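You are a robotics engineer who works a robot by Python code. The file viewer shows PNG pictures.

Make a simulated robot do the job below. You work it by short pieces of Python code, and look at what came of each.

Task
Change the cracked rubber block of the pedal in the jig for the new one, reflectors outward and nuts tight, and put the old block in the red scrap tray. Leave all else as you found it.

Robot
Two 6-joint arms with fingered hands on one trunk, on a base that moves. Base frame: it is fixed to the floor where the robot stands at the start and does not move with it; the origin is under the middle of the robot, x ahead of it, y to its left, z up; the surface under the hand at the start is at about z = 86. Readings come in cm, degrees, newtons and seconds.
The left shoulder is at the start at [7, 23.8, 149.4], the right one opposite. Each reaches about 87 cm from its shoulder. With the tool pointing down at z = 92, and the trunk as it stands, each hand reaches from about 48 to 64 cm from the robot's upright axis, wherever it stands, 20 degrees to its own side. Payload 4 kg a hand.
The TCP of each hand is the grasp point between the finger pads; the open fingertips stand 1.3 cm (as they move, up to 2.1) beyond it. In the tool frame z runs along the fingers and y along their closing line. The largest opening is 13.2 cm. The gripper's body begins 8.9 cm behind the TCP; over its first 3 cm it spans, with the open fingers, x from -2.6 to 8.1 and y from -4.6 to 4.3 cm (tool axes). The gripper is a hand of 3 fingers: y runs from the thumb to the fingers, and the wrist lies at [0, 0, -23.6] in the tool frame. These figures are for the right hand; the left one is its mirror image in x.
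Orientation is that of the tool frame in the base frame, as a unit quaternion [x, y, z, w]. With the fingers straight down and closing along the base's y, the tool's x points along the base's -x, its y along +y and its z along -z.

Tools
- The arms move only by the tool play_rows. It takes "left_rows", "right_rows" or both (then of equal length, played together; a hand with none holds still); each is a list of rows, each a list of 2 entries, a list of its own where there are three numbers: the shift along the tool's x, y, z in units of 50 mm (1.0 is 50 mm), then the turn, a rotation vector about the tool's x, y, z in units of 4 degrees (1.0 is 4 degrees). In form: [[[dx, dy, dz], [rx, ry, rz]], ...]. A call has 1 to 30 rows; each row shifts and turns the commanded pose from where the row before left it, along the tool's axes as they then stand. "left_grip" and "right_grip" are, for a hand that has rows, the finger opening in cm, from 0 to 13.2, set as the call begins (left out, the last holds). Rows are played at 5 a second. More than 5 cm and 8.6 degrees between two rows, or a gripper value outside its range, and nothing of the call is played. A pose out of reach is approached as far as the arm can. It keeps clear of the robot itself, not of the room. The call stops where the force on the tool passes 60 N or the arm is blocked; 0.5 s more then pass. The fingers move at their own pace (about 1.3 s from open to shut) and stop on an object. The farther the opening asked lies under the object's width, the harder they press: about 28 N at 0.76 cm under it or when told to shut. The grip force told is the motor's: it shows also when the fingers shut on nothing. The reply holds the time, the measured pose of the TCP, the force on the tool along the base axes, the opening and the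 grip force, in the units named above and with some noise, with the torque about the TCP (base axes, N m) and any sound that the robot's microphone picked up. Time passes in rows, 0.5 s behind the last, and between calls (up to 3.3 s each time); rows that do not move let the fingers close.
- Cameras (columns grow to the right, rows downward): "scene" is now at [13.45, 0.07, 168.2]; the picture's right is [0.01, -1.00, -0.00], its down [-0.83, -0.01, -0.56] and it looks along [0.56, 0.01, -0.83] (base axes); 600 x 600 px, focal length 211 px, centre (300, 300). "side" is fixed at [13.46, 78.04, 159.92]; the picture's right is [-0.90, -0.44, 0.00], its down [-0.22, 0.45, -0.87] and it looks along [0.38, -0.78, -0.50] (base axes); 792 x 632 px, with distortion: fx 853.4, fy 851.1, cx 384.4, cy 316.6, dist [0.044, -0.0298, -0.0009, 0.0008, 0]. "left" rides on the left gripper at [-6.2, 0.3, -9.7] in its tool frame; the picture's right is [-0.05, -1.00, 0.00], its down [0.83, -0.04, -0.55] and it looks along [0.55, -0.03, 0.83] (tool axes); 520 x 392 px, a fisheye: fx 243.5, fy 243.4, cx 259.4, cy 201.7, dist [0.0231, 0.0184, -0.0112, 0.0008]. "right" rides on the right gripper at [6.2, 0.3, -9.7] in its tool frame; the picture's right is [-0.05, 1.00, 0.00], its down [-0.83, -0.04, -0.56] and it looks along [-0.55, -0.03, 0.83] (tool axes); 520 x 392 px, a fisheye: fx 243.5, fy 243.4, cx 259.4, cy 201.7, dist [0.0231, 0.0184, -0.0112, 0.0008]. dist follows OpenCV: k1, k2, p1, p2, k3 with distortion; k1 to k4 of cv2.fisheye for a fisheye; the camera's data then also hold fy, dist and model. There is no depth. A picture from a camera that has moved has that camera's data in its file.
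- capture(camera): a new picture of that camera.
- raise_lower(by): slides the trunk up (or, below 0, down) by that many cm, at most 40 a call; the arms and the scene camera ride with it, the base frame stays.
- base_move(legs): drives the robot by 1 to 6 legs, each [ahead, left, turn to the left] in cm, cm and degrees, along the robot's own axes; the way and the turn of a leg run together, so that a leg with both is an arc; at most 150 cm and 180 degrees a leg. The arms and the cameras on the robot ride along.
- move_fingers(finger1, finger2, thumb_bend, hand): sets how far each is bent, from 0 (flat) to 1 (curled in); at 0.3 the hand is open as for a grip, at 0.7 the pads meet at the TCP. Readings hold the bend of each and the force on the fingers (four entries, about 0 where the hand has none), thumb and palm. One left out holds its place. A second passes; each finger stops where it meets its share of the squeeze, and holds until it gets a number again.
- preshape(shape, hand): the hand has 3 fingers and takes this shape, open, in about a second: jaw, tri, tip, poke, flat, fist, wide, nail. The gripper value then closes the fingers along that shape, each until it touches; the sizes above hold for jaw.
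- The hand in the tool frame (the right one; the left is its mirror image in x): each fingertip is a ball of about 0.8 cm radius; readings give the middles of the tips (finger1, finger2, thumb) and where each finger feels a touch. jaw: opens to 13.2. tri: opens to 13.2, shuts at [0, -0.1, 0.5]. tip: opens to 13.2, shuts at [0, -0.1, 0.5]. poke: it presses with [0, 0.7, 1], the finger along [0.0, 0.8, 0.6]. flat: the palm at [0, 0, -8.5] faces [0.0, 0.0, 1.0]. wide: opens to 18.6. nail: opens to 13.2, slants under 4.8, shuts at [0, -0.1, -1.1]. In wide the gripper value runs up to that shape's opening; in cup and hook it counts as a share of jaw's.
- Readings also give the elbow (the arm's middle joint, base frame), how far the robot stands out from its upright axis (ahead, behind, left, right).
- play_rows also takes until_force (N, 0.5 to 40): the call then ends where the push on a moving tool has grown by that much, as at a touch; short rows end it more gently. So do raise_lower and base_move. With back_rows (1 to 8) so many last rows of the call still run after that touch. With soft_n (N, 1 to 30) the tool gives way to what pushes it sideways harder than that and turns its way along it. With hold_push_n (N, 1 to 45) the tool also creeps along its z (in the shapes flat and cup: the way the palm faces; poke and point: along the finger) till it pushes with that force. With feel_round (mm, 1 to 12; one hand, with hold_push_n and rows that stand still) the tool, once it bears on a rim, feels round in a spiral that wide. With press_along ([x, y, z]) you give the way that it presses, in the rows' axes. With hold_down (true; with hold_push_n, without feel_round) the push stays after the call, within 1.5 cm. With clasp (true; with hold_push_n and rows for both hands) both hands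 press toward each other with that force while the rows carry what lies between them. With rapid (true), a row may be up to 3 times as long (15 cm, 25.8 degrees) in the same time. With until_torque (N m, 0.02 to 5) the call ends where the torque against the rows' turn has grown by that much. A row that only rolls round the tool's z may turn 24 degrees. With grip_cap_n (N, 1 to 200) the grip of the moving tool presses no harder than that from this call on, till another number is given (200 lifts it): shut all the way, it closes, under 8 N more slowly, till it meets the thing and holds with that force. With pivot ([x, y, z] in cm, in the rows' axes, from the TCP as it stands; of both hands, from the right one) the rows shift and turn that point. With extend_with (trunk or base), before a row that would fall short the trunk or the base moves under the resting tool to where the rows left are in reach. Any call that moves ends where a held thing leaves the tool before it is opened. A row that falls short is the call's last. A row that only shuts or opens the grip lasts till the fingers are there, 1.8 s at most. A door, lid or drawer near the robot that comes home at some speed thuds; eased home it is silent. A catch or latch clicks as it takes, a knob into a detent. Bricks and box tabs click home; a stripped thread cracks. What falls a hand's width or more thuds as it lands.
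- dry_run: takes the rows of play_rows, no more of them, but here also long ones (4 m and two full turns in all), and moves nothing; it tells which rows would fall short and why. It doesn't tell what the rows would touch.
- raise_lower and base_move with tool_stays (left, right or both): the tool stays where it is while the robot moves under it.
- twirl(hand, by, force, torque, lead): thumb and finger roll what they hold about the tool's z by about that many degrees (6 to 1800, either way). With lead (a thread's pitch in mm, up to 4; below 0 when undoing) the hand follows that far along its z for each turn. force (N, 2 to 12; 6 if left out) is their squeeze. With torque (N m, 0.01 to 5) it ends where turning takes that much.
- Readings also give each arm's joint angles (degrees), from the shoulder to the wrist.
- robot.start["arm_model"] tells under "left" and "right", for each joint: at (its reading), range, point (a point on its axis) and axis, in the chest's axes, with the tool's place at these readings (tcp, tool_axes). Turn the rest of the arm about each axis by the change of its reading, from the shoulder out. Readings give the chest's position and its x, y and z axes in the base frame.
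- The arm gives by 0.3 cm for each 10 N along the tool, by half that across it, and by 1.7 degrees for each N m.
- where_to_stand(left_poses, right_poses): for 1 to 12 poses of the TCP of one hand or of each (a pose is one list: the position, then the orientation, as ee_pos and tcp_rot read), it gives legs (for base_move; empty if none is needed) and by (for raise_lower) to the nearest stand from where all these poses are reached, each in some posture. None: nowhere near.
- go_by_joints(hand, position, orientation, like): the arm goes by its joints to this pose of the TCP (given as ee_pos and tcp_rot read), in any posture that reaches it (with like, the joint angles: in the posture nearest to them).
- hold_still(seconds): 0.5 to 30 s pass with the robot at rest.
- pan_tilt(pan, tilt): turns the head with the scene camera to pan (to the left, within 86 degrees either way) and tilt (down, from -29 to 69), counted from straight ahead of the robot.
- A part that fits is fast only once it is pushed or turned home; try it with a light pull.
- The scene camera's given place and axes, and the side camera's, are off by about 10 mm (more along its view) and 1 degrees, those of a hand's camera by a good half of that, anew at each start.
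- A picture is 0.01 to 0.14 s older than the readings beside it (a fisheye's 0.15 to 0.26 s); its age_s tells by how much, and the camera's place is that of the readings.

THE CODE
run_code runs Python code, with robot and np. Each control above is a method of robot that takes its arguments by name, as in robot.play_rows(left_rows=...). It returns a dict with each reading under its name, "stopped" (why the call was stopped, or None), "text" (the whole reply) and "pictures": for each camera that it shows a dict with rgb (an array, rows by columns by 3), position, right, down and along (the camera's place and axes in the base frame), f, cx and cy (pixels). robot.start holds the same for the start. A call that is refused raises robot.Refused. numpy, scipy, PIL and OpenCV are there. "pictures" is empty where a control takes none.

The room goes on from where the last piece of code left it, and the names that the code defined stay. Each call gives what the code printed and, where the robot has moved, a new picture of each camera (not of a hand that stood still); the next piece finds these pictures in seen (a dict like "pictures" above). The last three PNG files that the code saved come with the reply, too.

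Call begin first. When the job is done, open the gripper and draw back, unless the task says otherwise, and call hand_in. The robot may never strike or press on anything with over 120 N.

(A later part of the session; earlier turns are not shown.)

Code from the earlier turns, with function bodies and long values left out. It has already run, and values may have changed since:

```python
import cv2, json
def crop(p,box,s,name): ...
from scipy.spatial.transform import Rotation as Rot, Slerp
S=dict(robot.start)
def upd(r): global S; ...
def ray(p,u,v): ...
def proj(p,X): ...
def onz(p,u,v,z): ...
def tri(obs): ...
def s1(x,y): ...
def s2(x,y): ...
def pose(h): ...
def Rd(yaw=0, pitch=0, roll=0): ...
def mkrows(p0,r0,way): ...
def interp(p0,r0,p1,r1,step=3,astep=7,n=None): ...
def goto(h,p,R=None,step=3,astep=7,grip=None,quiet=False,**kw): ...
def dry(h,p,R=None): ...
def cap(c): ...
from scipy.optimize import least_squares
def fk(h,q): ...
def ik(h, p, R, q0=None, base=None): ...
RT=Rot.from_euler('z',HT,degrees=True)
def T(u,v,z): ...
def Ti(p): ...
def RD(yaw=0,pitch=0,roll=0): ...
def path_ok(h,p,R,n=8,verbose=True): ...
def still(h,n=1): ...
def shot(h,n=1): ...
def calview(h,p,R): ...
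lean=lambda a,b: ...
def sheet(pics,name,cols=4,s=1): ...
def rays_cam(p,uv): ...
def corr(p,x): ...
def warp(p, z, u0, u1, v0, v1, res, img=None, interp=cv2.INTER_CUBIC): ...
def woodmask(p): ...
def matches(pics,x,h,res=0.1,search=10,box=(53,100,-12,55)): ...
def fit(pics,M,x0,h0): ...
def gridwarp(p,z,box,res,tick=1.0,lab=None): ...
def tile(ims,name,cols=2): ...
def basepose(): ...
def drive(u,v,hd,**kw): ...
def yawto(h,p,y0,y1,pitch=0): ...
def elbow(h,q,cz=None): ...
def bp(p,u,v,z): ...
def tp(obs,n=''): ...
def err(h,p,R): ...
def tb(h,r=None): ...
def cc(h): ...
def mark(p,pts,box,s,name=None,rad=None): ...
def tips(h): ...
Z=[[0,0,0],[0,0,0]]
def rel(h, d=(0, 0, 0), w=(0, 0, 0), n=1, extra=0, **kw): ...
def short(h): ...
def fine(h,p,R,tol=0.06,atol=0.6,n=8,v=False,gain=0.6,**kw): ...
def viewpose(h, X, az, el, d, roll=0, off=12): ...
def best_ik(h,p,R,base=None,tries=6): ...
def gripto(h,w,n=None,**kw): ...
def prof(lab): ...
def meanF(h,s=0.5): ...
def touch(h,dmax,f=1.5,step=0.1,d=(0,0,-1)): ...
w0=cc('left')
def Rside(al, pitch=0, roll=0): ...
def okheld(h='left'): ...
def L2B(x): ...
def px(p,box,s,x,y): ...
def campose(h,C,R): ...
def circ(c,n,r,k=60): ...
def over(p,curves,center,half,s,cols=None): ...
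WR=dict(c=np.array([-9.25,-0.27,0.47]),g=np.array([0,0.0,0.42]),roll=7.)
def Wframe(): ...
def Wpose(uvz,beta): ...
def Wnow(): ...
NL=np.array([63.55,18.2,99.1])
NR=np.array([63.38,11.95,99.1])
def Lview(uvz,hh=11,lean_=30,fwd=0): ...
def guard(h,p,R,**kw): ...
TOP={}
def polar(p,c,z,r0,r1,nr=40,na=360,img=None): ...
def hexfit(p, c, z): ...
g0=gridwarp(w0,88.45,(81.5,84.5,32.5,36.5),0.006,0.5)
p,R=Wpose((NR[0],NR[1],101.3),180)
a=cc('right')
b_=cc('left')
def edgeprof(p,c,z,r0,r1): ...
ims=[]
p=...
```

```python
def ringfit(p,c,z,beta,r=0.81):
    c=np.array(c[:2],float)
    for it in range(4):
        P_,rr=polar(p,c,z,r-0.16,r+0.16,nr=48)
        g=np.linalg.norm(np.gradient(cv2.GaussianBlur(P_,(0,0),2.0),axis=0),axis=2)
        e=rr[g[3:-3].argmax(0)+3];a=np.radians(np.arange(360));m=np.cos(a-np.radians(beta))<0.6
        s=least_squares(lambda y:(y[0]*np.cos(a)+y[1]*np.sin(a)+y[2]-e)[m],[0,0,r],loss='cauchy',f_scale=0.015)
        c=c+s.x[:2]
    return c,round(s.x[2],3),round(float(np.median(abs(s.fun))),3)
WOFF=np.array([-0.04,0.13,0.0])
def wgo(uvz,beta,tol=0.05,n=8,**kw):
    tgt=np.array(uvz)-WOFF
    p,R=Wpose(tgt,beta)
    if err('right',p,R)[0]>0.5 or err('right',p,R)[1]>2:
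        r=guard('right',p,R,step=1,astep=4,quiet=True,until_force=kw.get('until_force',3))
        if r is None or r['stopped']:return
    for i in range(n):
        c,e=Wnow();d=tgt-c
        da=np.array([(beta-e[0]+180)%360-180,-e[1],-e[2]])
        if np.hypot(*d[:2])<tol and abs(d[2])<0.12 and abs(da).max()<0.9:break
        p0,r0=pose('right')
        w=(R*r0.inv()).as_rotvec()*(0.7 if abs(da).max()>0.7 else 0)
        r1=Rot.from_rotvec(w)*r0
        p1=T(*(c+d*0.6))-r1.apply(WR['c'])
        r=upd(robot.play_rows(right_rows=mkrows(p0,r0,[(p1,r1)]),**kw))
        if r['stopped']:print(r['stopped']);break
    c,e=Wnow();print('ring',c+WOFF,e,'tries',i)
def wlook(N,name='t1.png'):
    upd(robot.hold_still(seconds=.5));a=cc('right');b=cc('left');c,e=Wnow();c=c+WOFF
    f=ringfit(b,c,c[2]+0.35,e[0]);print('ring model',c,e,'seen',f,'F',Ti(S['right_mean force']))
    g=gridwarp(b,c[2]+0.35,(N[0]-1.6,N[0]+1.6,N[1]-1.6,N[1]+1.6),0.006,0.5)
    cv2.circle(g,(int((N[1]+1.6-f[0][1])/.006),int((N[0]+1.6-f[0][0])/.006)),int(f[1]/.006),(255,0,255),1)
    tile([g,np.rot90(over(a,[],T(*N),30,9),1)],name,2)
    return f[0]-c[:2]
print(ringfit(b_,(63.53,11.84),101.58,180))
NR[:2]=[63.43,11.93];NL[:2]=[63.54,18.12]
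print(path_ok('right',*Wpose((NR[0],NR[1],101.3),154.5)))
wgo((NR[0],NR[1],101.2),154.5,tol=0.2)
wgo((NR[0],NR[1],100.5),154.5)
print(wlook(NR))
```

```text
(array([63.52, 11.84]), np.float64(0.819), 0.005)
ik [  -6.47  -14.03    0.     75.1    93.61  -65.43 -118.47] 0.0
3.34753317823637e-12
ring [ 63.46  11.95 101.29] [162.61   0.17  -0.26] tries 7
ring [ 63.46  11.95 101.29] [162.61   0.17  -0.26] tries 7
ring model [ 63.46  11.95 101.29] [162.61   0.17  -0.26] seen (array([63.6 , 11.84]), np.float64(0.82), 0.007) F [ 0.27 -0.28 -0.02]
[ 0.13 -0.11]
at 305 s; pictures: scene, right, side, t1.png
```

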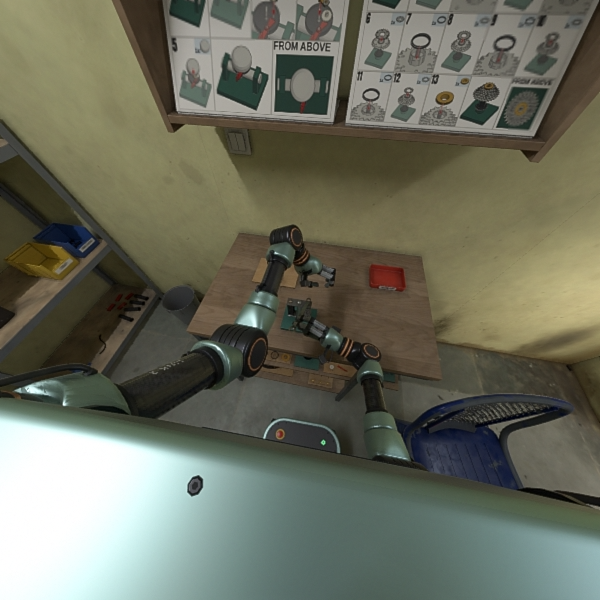

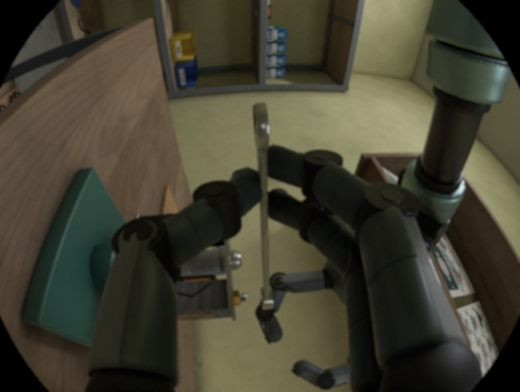

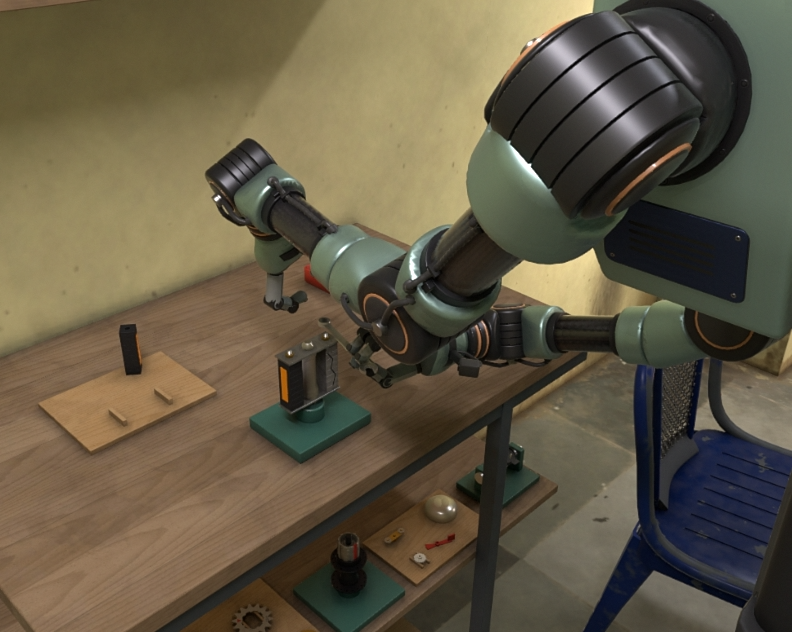

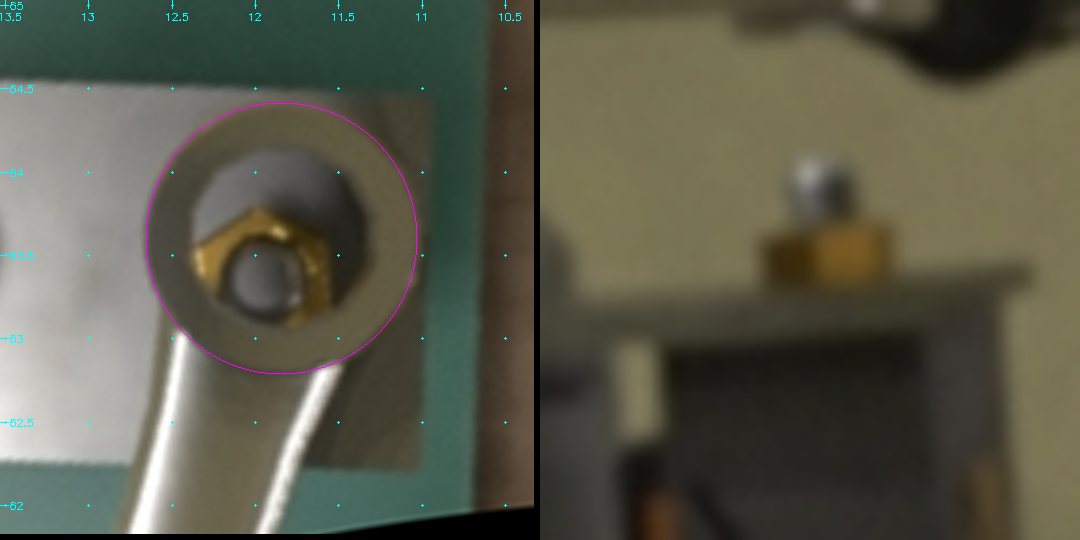

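```python
def seering():
    upd(robot.hold_still(seconds=.5));b=cc('left');c,e=Wnow()
    f=ringfit(b,c+WOFF,c[2]+WOFF[2]+0.35,e[0]);return f,c,e,b
def wservo(N,z,beta,tol=0.04,n=10):
    global WOFF
    for i in range(n):
        f,c,e,b=seering()
        if f[2]<0.02 and abs(f[1]-0.815)<0.04:WOFF[:2]=f[0]-c[:2]
        else:print('bad fit',f)
        d=np.r_[N[:2],z]-c-WOFF;da=np.array([(beta-e[0]+180)%360-180,-e[1],-e[2]])
        print('  d',d,'da',da,'off',WOFF[:2],'F',Ti(S['right_mean force']))
        if np.hypot(*d[:2])<tol and abs(d[2])<0.1 and abs(da).max()<1.0:return True
        p0,r0=pose('right');R=Wpose(c,beta)[1]
        r1=Rot.from_rotvec((R*r0.inv()).as_rotvec()*(0.7 if abs(da).max()>0.8 else 0))*r0
        p1=T(*(c+d*(0.6 if np.linalg.norm(d)<0.3 else 0.85)))-r1.apply(WR['c'])
        r=upd(robot.play_rows(right_rows=mkrows(p0,r0,interp(p0,r0,p1,r1,step=0.3,astep=2)),until_force=1.5))
        if r['stopped'] or 'out of reach' in r['text']:tb('right',r);return False
    return False
wgo((NR[0],NR[1],101.0),184.4,tol=0.2)
wservo(NR,100.45,184.4,tol=0.06)
wservo(NR,99.95,184.4)
wlook(NR)
```

```text
ring [ 63.58  12.04 100.97] [184.65  -0.17   0.4 ] tries 0
  d [-0.12 -0.12 -0.52] da [-0.25  0.17 -0.4 ] off [-0.05  0.13] F [ 0.12 -0.16 -0.64]
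  d [-0.02 -0.05 -0.12] da [-0.25  0.17 -0.4 ] off [-0.02  0.18] F [ 0.27  0.5  -0.67]
  d [0.03 0.06 0.01] da [-0.25  0.17 -0.4 ] off [0.08 0.09] F [-0.03  0.29 -0.6 ]
  d [0.03 0.06 0.01] da [-0.25  0.17 -0.4 ] off [0.09 0.1 ] F [-0.21  0.43 -0.09]
  d [ 0.02 -0.    0.03] da [-0.25  0.17 -0.4 ] off [0.08 0.1 ] F [ 0.08 -0.19 -0.07]
  d [ 0.02 -0.   -0.47] da [-0.25  0.18 -0.24] off [0.08 0.09] F [-0.31  0.16 -0.75]
  d [ 0.01 -0.04 -0.13] da [-0.25  0.18 -0.24] off [-0.11  0.11] F [-0.13  0.36 -0.4 ]
bad fit (array([63.25, 12.04]), np.float64(0.733), 0.041)
  d [ 0.17 -0.19 -0.09] da [-0.25  0.17 -0.4 ] off [-0.11  0.11] F [-0.2   0.07 -0.81]
bad fit (array([63.3 , 11.88]), np.float64(0.739), 0.035)
  d [ 0.09 -0.07 -0.03] da [-0.25  0.17 -0.4 ] off [-0.11  0.11] F [ 0.04 -0.11 -0.33]
bad fit (array([63.46, 11.66]), np.float64(0.763), 0.064)
  d [-0.09  0.23  0.09] da [-0.16  0.11 -0.23] off [-0.11  0.11] F [-0.31 -0.08 -0.41]
  d [-0.15 -0.03 -0.08] da [-0.16  0.11 -0.23] off [0.11 0.18] F [-0.1  -0.22 -0.4 ]
  d [-0.06  0.03  0.08] da [-0.16  0.11 -0.23] off [0.05 0.12] F [-0.31  0.03 -0.26]
  d [-0.08  0.03  0.07] da [-0.16  0.11 -0.23] off [0.06 0.12] F [-0.13  0.11 -0.18]
  d [ 0.03 -0.01 -0.  ] da [-0.16  0.11 -0.23] off [-0.03  0.19] F [ 0.   -0.25 -0.71]
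ring model [63.41 11.94 99.96] [184.56  -0.11   0.15] seen (array([63.41, 11.95]), np.float64(0.819), 0.006) F [ 0.12 -0.04 -0.32]
at 322 s; pictures: scene, right, side, t1.png
```

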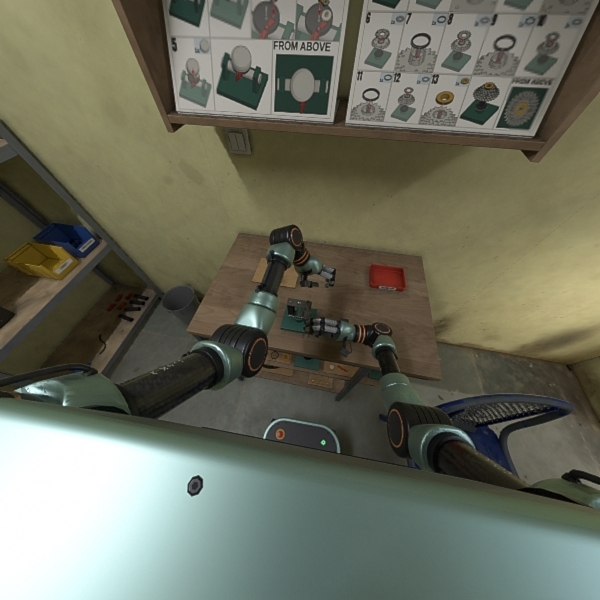

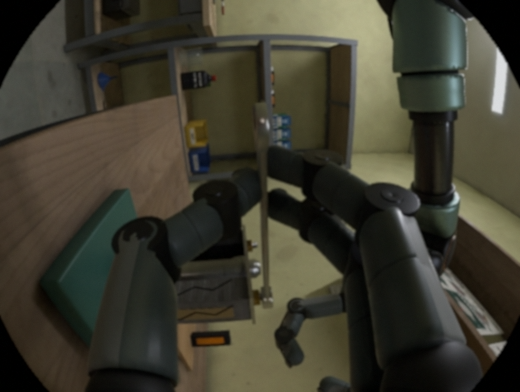

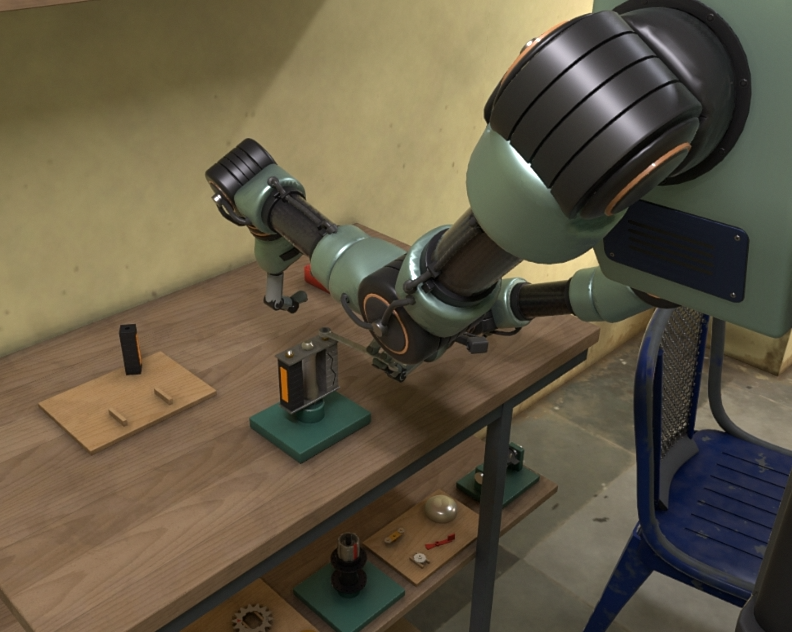

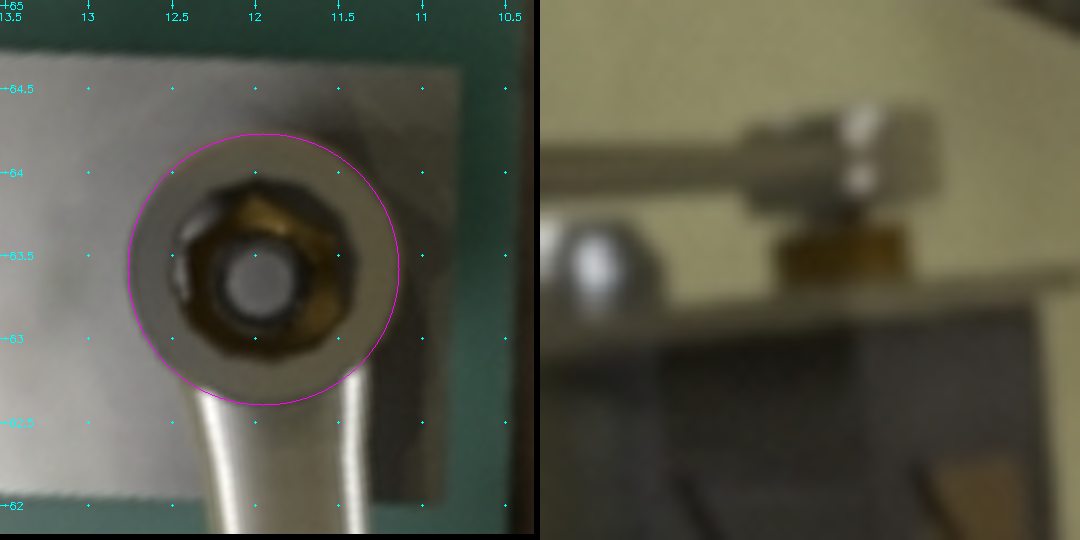

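```python
def studfit(p,c,z=99.88):
    im=np.asarray(p['rgb']).astype(np.float32)
    best=None;box=(c[0]-.7,c[0]+.7,c[1]-.7,c[1]+.7);res=0.01
    w=warp(p,z,*box,res,im)[0];g=w[...,2]-0.5*np.abs(w[...,0]-w[...,2])
    yy,xx=np.mgrid[-36:37,-36:37];r=np.hypot(xx,yy)*res
    k=(r<0.19)/np.sum(r<0.19)-((r>0.27)&(r<0.36))/np.sum((r>0.27)&(r<0.36))
    m=cv2.matchTemplate(g.astype(np.float32),k.astype(np.float32),cv2.TM_CCORR);i,j=np.unravel_index(m.argmax(),m.shape)
    return np.array([box[1]-(i+36)*res,box[3]-(j+36)*res]),round(float(m.max()),1)
def ringfit2(p,c,z,beta):
    best=None
    for du in (0,-.15,.15):
        for dv in (0,-.15,.15):
            f=ringfit(p,(c[0]+du,c[1]+dv),z,beta)
            if f[2]<0.012 and abs(f[1]-.818)<0.03:return f
            if best is None or f[2]<best[2]:best=f
    return best
def wsee(N,show=None):
    upd(robot.hold_still(seconds=.6));b=cc('left');c,e=Wnow()
    zr=max(c[2]+0.35,99.58)
    f=ringfit2(b,c+WOFF,zr,e[0]);s,q=studfit(b,N)
    F=Ti(S['right_mean force'])
    print('  ring',c,e,'stud-ring',s-f[0],'q',f[1:],q,'F',F,'T',Ti(S['right_wrist_torque']),'ff',S['right_finger forces'][:2])
    if show is not None:
        a=cc('right')
        g=gridwarp(b,zr,(N[0]-1.3,N[0]+1.3,N[1]-1.3,N[1]+1.3),0.0065,0.5)
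        for cc_,rr in ((f[0],f[1]),(s,.2)):cv2.circle(g,(int((N[1]+1.3-cc_[1])/.0065),int((N[0]+1.3-cc_[0])/.0065)),int(rr/.0065),(255,0,255),1)
        show+=[g,np.rot90(over(a,[],T(*N),25,8),1)]
    return s-f[0],F
def wrel(d=(0,0,0),dbeta=0,n=1,extra=0,**kw):
    p0,r0=pose('right');c=p0+r0.apply(WR['c']);way=[]
    for i in range(1,n+1):
        r1=Rot.from_euler('z',dbeta*i/n,degrees=True)*r0
        way.append((c+RT.apply(d)*i/n-r1.apply(WR['c']),r1))
    r=upd(robot.play_rows(right_rows=mkrows(p0,r0,way)+[Z]*extra,**kw))
    if r['stopped'] or 'out of reach' in r['text']:tb('right',r)
    return r
def wcentre(N,tol=0.04,n=8,gain=0.6):
    for i in range(n):
        d,F=wsee(N)
        if np.hypot(*d)<tol:return True
        wrel((*(np.clip(d,-.3,.3)*gain),0))
    return False
ims=[]
wcentre(NR)
for i in range(3):
    wrel((0,0,-0.17),n=2);d,F=wsee(NR,ims)
    if F[2]>1:break
tile(ims,'t1.png',2)
```

```text
ring [63.45 11.75 99.96] [184.56  -0.11   0.23] stud-ring [-0.08  0.05] q (np.float64(0.82), 0.006) 71.0 F [-0.18 -0.11 -0.78] T [-0.03  0.01  0.  ] ff [13.1, 12.4]
  ring [ 63.41  11.78 100.03] [184.5   -0.35   0.26] stud-ring [-0.    0.08] q (np.float64(0.821), 0.006) 72.4 F [ 0.08  0.34 -0.14] T [ 0.01 -0.01  0.04] ff [13.0, 12.4]
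  ring [63.32 11.88 99.84] [184.57  -0.28   0.16] stud-ring [-0.02 -0.01] q (np.float64(0.835), 0.006) 73.3 F [-0.19 -0.18 -0.33] T [-0.03 -0.01 -0.02] ff [13.1, 12.4]
  ring [63.3  11.91 99.75] [184.5   -0.35   0.26] stud-ring [0.03 0.  ] q (np.float64(0.831), 0.003) 81.9 F [ 0.23  0.02 -0.55] T [-0.01 -0.06 -0.02] ff [13.0, 12.4]
  ring [63.23 11.97 99.66] [184.5   -0.35   0.26] stud-ring [-0.01 -0.  ] q (np.float64(0.819), 0.006) 74.0 F [ 0.31 -0.31 -0.7 ] T [0.01 0.02 0.02] ff [13.0, 12.4]
  ring [63.39 12.08 99.49] [184.65  -0.18   0.24] stud-ring [-0.02  0.  ] q (np.float64(0.831), 0.003) 74.4 F [-0.76 -0.12 -0.33] T [-0.   -0.02 -0.02] ff [12.9, 12.5]
at 329 s; pictures: scene, right, side, t1.png
```

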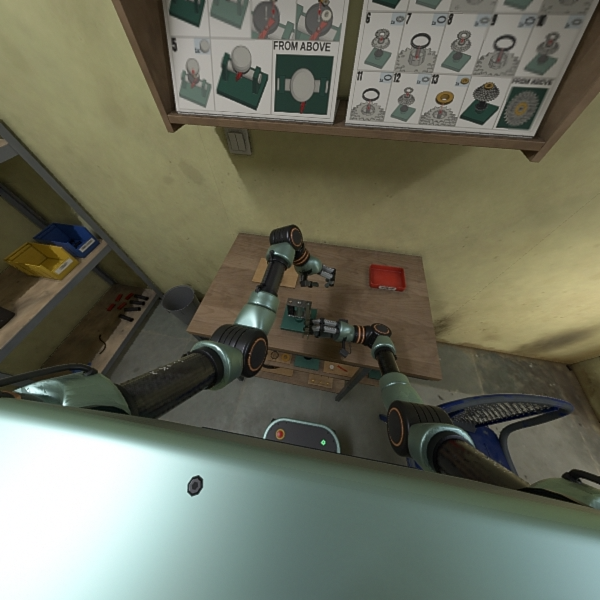

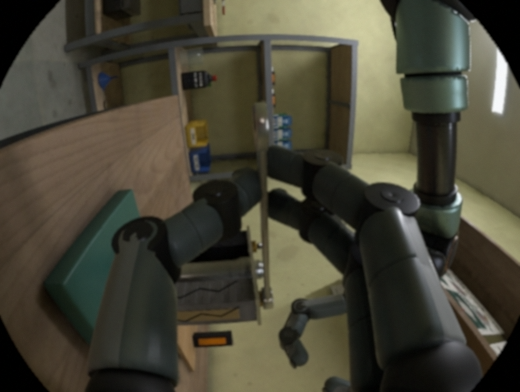

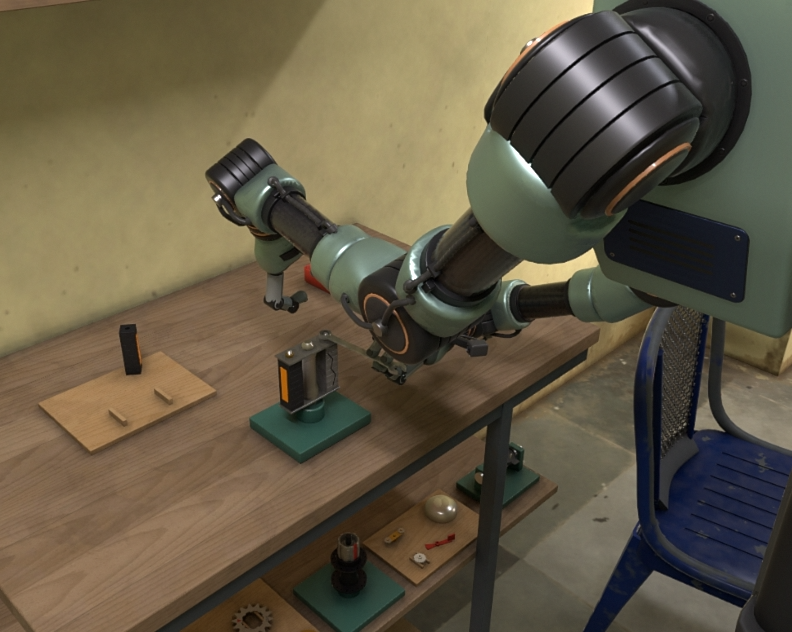

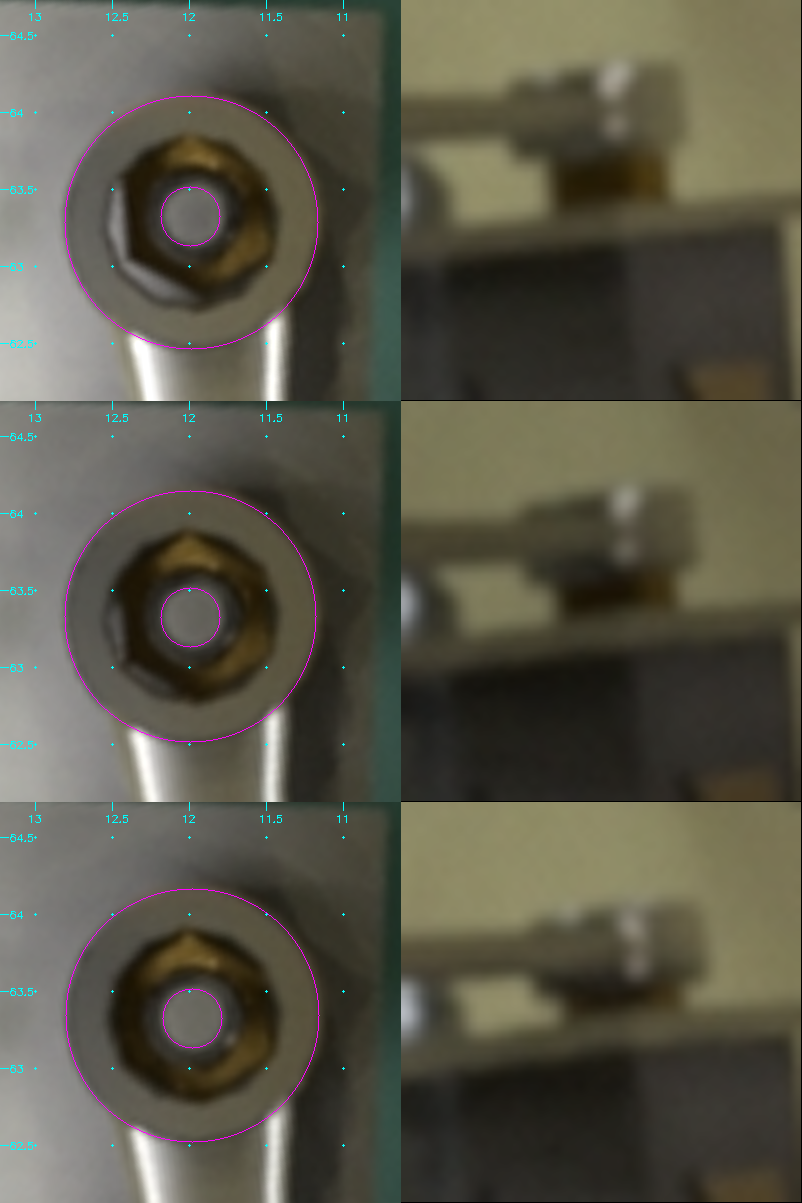

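```python
ims=[]
wrel((0,0,-0.22),n=2);wsee(NR,ims)
def nutT():
    # torque about the nut's axis acting on the tool, and mean force
    Ts=[];Fs=[]
    r=upd(robot.hold_still(seconds=.6));F=np.array(S['right_mean force']);Tq=np.array(S['right_wrist_torque'])
    p0,r0=pose('right');arm=-r0.apply(WR['c'])/100
    return round(float(Tq[2]+np.cross(arm,F)[2]),3),Ti(F),Ti(Tq)
def wturn(db,steps,tmax=1.5):
    for i in range(steps):
        r=wrel(dbeta=db,n=2)
        t,F,Tq=nutT();print('  beta',Wnow()[1][0].round(1),'Tnut',t,'F',F,'T',Tq,'w',S['right_width'],[l for l in r['text'].split('\n') if 'sound' in l or 'hear' in l])
        if r['stopped'] or abs(t)>tmax or 'out of reach' in r['text']:break
wturn(1.5,7)
wsee(NR,ims);tile(ims,'t1.png',2)
```

```text
ring [63.35 11.83 99.26] [184.64  -0.19   0.16] stud-ring [-0.01  0.  ] q (np.float64(0.851), 0.003) 72.3 F [-1.01 -0.46 -0.19] T [ 0.   -0.01 -0.03] ff [12.7, 13.3]
  beta 185.7 Tnut 0.009 F [-0.35 -0.25 -0.29] T [ 0.03  0.01 -0.01] w 0.12 []
  beta 187.6 Tnut -0.001 F [-0.65 -0.44 -0.62] T [-0.02 -0.02 -0.03] w 0.12 []
  beta 188.9 Tnut -0.019 F [-0.63  0.19 -0.84] T [0.01 0.02 0.01] w 0.12 []
  beta 190.6 Tnut -0.051 F [-1.37  0.35  0.33] T [-0.    0.01  0.01] w 0.13 []
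  beta 191.9 Tnut -0.037 F [-1.34 -0.16 -0.15] T [-0.02 -0.01 -0.02] w 0.13 []
  beta 193.7 Tnut -0.046 F [-1.79  0.11  0.09] T [0.02 0.01 0.01] w 0.13 []
  beta 194.7 Tnut -0.012 F [-2.   -0.37  0.06] T [ 0.02 -0.04  0.01] w 0.13 []
  ring [63.43 11.87 99.19] [194.65  -0.01   0.08] stud-ring [ 0.01 -0.  ] q (np.float64(0.836), 0.004) 69.4 F [-1.73 -0.05  0.39] T [-0.02 -0.04  0.03] ff [12.8, 13.6]
at 340 s; pictures: scene, right, side, t1.png
```

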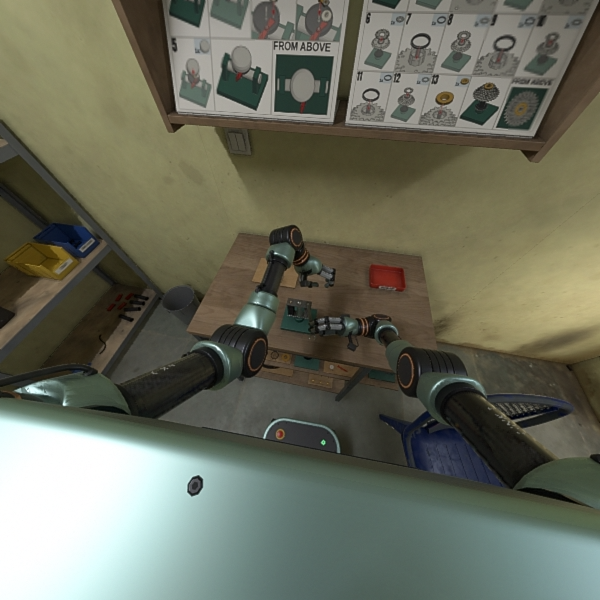

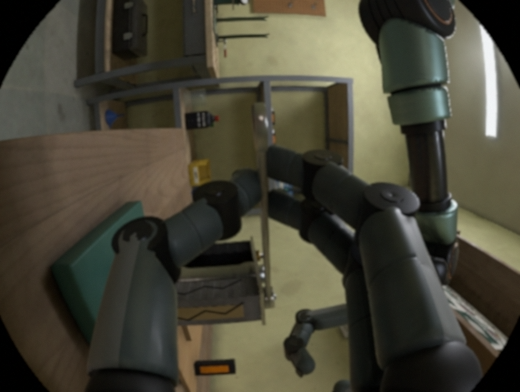

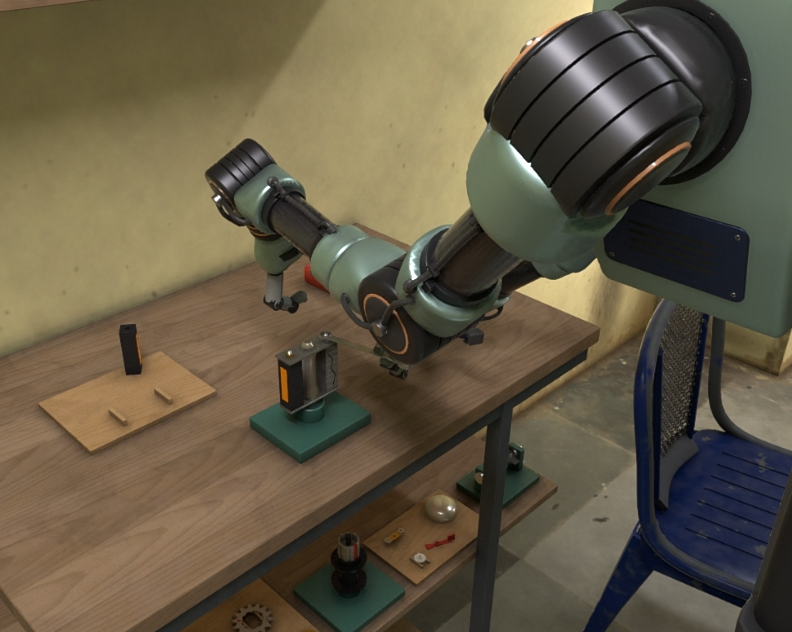

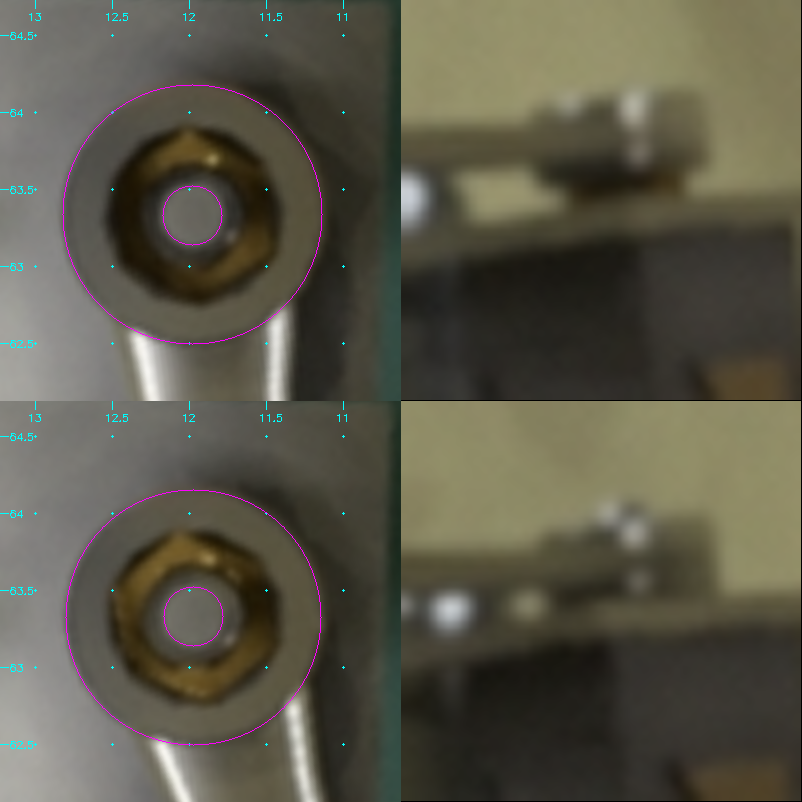

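```python
ims=[]
print(S['right_joint angles'])
wturn(1.5,4)
print(S['right_joint angles'])
wsee(NR,ims);tile(ims,'t1.png',2)
b=cc('left');s,_=studfit(b,NR);print(s,hexfit(b,s,99.3))
```

```text
[35.9, -2.2, 0.0, 13.2, 85.4, -103.3, -132.3]
  beta 195.5 Tnut -0.036 F [ 1.85  0.67 -0.58] T [-0.04  0.03 -0.03] w 0.13 []
  beta 196.2 Tnut -0.057 F [ 4.61  1.87 -1.24] T [-0.05  0.06 -0.03] w 0.13 []
  beta 196.9 Tnut -0.034 F [ 6.9   2.15 -1.87] T [-0.02  0.06 -0.06] w 0.12 []
  beta 197.7 Tnut -0.058 F [ 8.99  3.65 -2.  ] T [-0.05  0.06 -0.03] w 0.03 []
[38.0, -2.1, 0.0, 11.5, 83.5, -105.5, -132.3]
  ring [63.07 12.01 99.9 ] [197.72   0.18   0.12] stud-ring [-0.04 -0.  ] q (np.float64(0.788), 0.003) 65.6 F [ 9.26  3.33 -2.55] T [-0.03  0.1  -0.03] ff [14.1, 12.2]
[63.25 12.04] (array([63.26, 12.  ]), np.float64(12.3), np.float64(0.008), np.float64(0.605))
at 346 s; pictures: scene, right, side, t1.png
```

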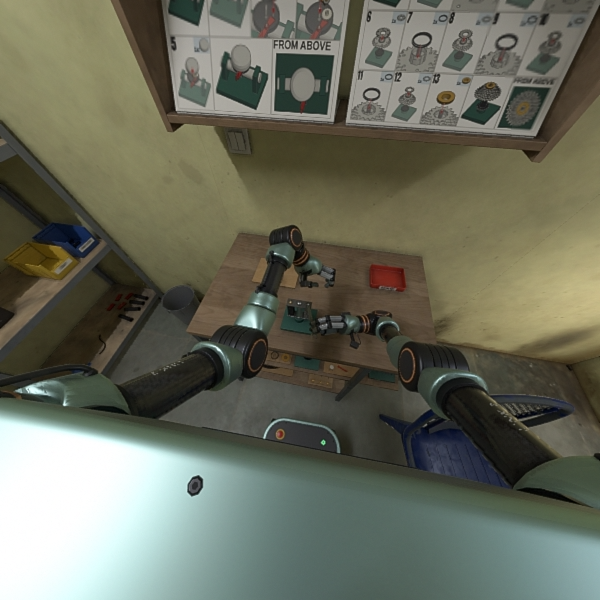

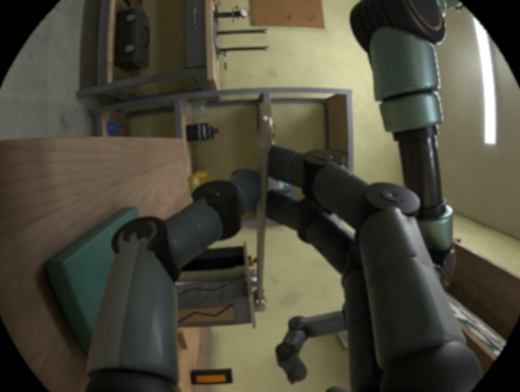

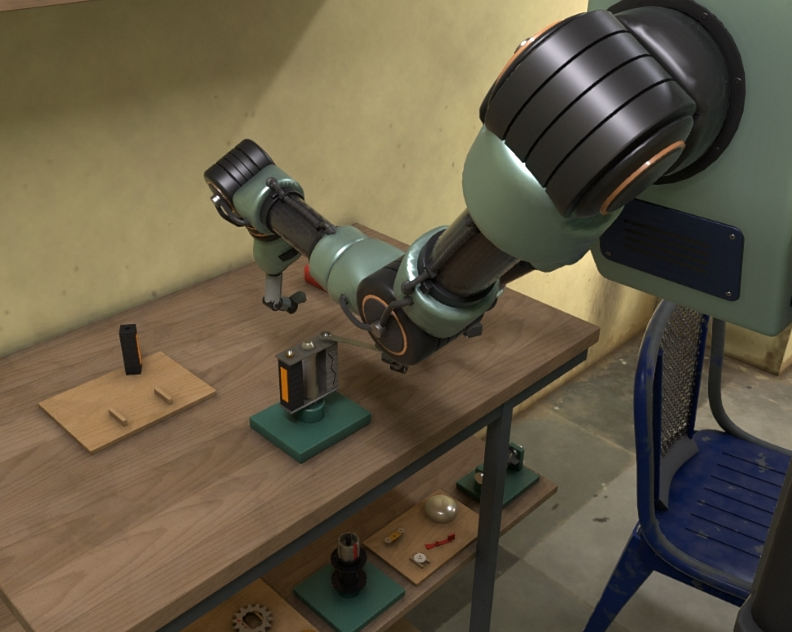

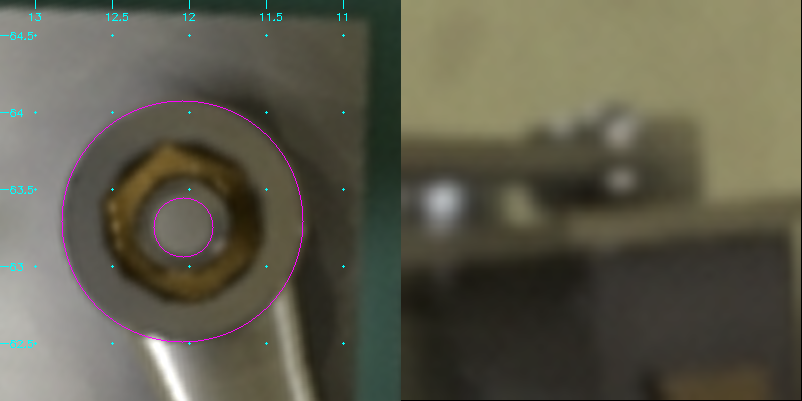

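```python
wturn(-1.5,4)
ims=[];wsee(NR,ims);tile(ims,'t1.png',2);print(S['right_joint angles'],S['chest position'])
```

```text
beta 196.4 Tnut -0.014 F [ 8.61  2.42 -1.21] T [-0.01  0.03 -0.06] w 0.03 []
  beta 195.0 Tnut -0.003 F [ 9.3   2.52 -1.13] T [-0.02  0.04 -0.04] w 0.03 []
  beta 193.3 Tnut -0.008 F [ 8.59  1.98 -1.47] T [ 0.01  0.04 -0.05] w 0.03 []
  beta 192.0 Tnut 0.034 F [ 9.25  1.57 -1.33] T [-0.04 -0.   -0.04] w 0.03 []
  ring [63.24 11.99 99.73] [191.98  -0.24   0.29] stud-ring [-0.  0.] q (np.float64(0.8), 0.001) 64.6 F [ 8.84  1.67 -1.07] T [-0.01  0.01 -0.05] ff [13.6, 13.0]
[23.8, -2.6, 0.0, 36.7, 88.7, -101.4, -120.7] [12.4, 4.32, 143.44]
at 352 s; pictures: scene, right, side, t1.png
```

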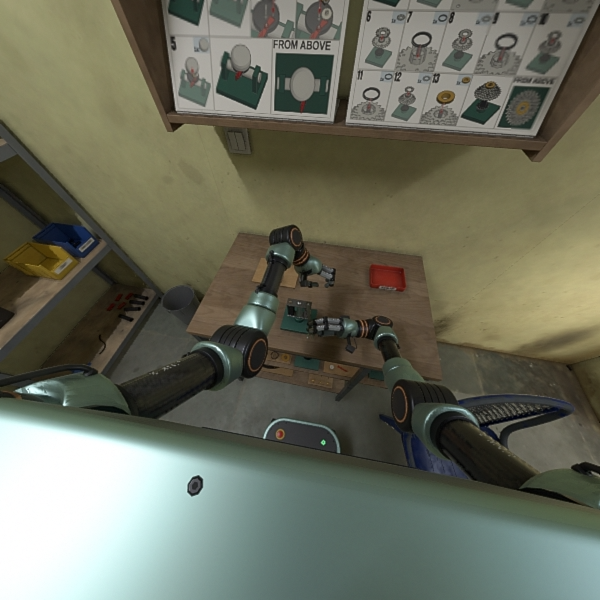

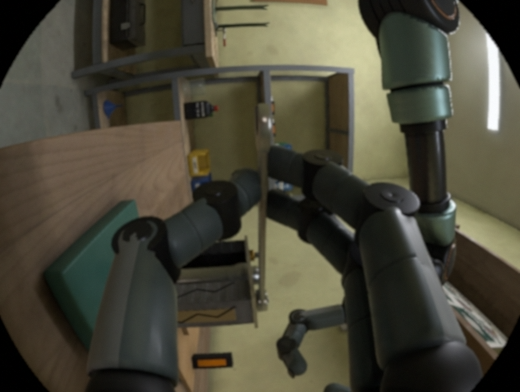

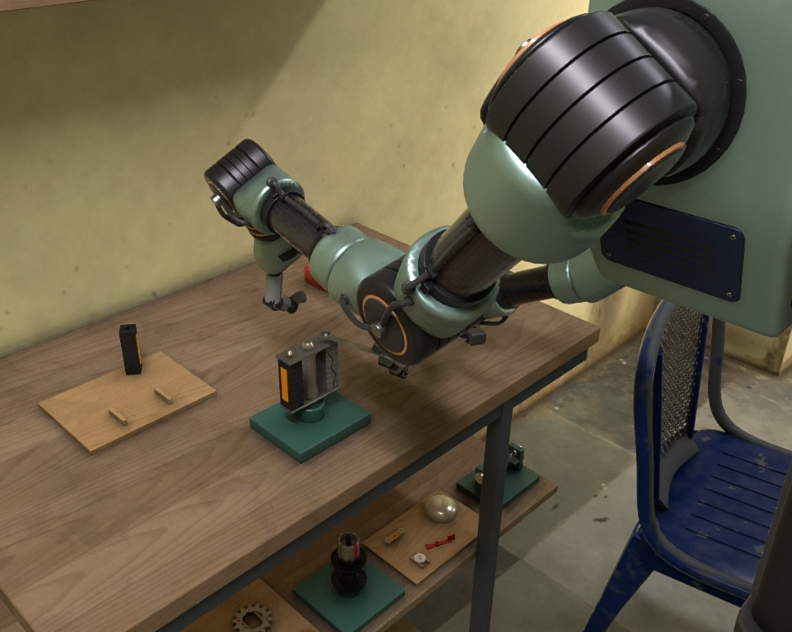

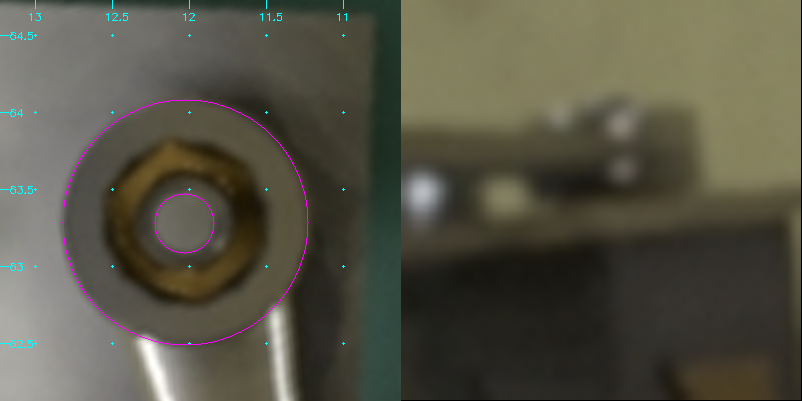

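```python
def relax(h='right',k=(0.04,0.04,0.06),tol=0.7,n=8,bias=(0,0,-0.38),usez=True):
    for i in range(n):
        upd(robot.hold_still(seconds=.6));F=Ti(S[h+'_mean force'])-bias
        if not usez:F[2]=0
        print('  relax F',F)
        if np.linalg.norm(F)<tol:break
        rel(h,np.clip(F*k,-.3,.3),n=2)
rel('right',(0.2,0.05,-0.35),n=3)
relax()
ims=[];wsee(NR,ims);tile(ims,'t1.png',2);print(S['right_joint angles'],S['chest position'],S['right_touch'],S['right_fingertips'])
```

```text
relax F [4.88 0.94 0.28]
  relax F [2.5  0.19 0.5 ]
  relax F [ 0.51 -0.22 -0.14]
  ring [63.29 12.01 99.45] [192.14  -0.08   0.12] stud-ring [-0.01 -0.02] q (np.float64(0.821), 0.001) 66.5 F [-0.31  0.3  -0.19] T [-0.02  0.    0.  ] ff [13.2, 13.1]
[25.7, -2.5, 0.0, 32.6, 88.4, -101.4, -122.6] [12.13, 4.29, 143.5] [[1.13, 0.15, 0.4], [-1.06, 0.06, 0.36], [0.06, -0.21, 0.41]] [[1.22, 0.77, 0.54], [-1.11, 0.58, 0.45], [-0.02, -0.82, 0.3]]
at 356 s; pictures: scene, side, t1.png
```

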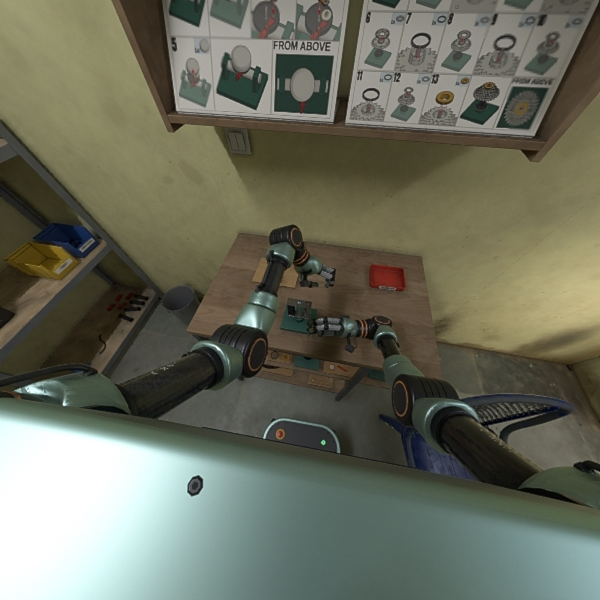

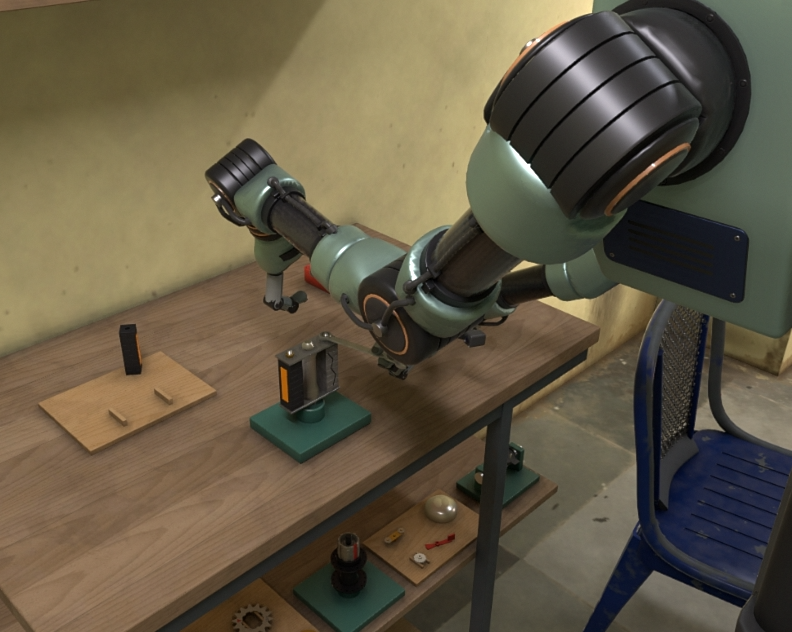

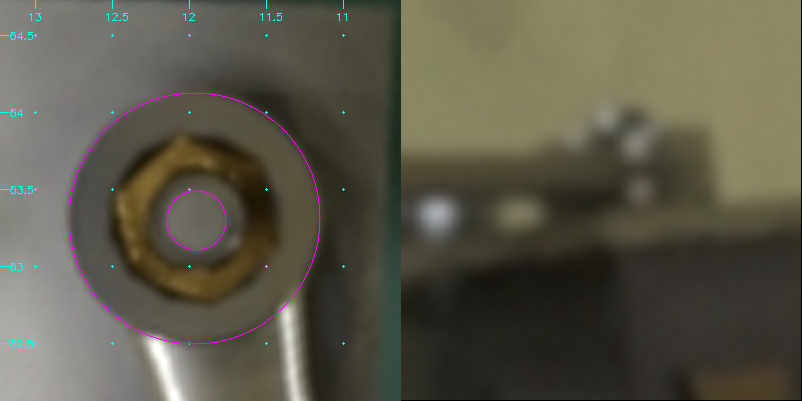

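```python
wturn(-2,11,tmax=0.5)
ims=[];wsee(NR,ims);tile(ims,'t1.png',2);print(S['right_joint angles'])
```

```text
beta 190.1 Tnut 0.008 F [-0.76 -0.48 -0.7 ] T [-0.02  0.03 -0.02] w 0.03 []
  beta 188.2 Tnut 0.028 F [-1.37 -0.35 -0.47] T [-0.05  0.03  0.02] w 0.02 []
  beta 186.1 Tnut 0.074 F [-1.18 -0.99 -0.52] T [-0.01  0.02  0.  ] w 0.02 []
  beta 184.2 Tnut 0.079 F [-0.65 -0.61 -0.62] T [-0.02  0.    0.03] w 0.02 []
  beta 182.1 Tnut 0.061 F [-0.75 -0.62 -0.37] T [-0.05  0.02  0.01] w 0.02 []
  beta 180.0 Tnut 0.049 F [-0.35 -0.77 -0.56] T [ 0.01  0.04 -0.02] w 0.02 []
  beta 178.0 Tnut 0.066 F [ 0.28 -0.81 -1.22] T [-0.03  0.02 -0.01] w 0.02 []
  beta 176.0 Tnut 0.051 F [ 0.26 -0.77 -0.5 ] T [-0.06  0.03 -0.02] w 0.02 []
  beta 174.1 Tnut 0.076 F [ 0.64 -1.08 -0.46] T [-0.04 -0.   -0.02] w 0.02 []
  beta 172.2 Tnut 0.039 F [ 0.2  -0.66 -1.04] T [ 0.    0.03 -0.02] w 0.02 []
  beta 170.2 Tnut 0.062 F [ 0.03 -1.   -1.  ] T [ 0.01  0.03 -0.03] w 0.02 []
  ring [63.29 11.89 99.71] [170.21   0.    -0.05] stud-ring [-0.02 -0.  ] q (np.float64(0.8), 0.006) 66.2 F [ 0.87 -0.81 -0.87] T [-0.01  0.02 -0.01] ff [13.8, 11.8]
[3.6, -7.1, 0.0, 63.2, 94.2, -80.4, -116.6]
at 372 s; pictures: scene, right, side, t1.png
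```

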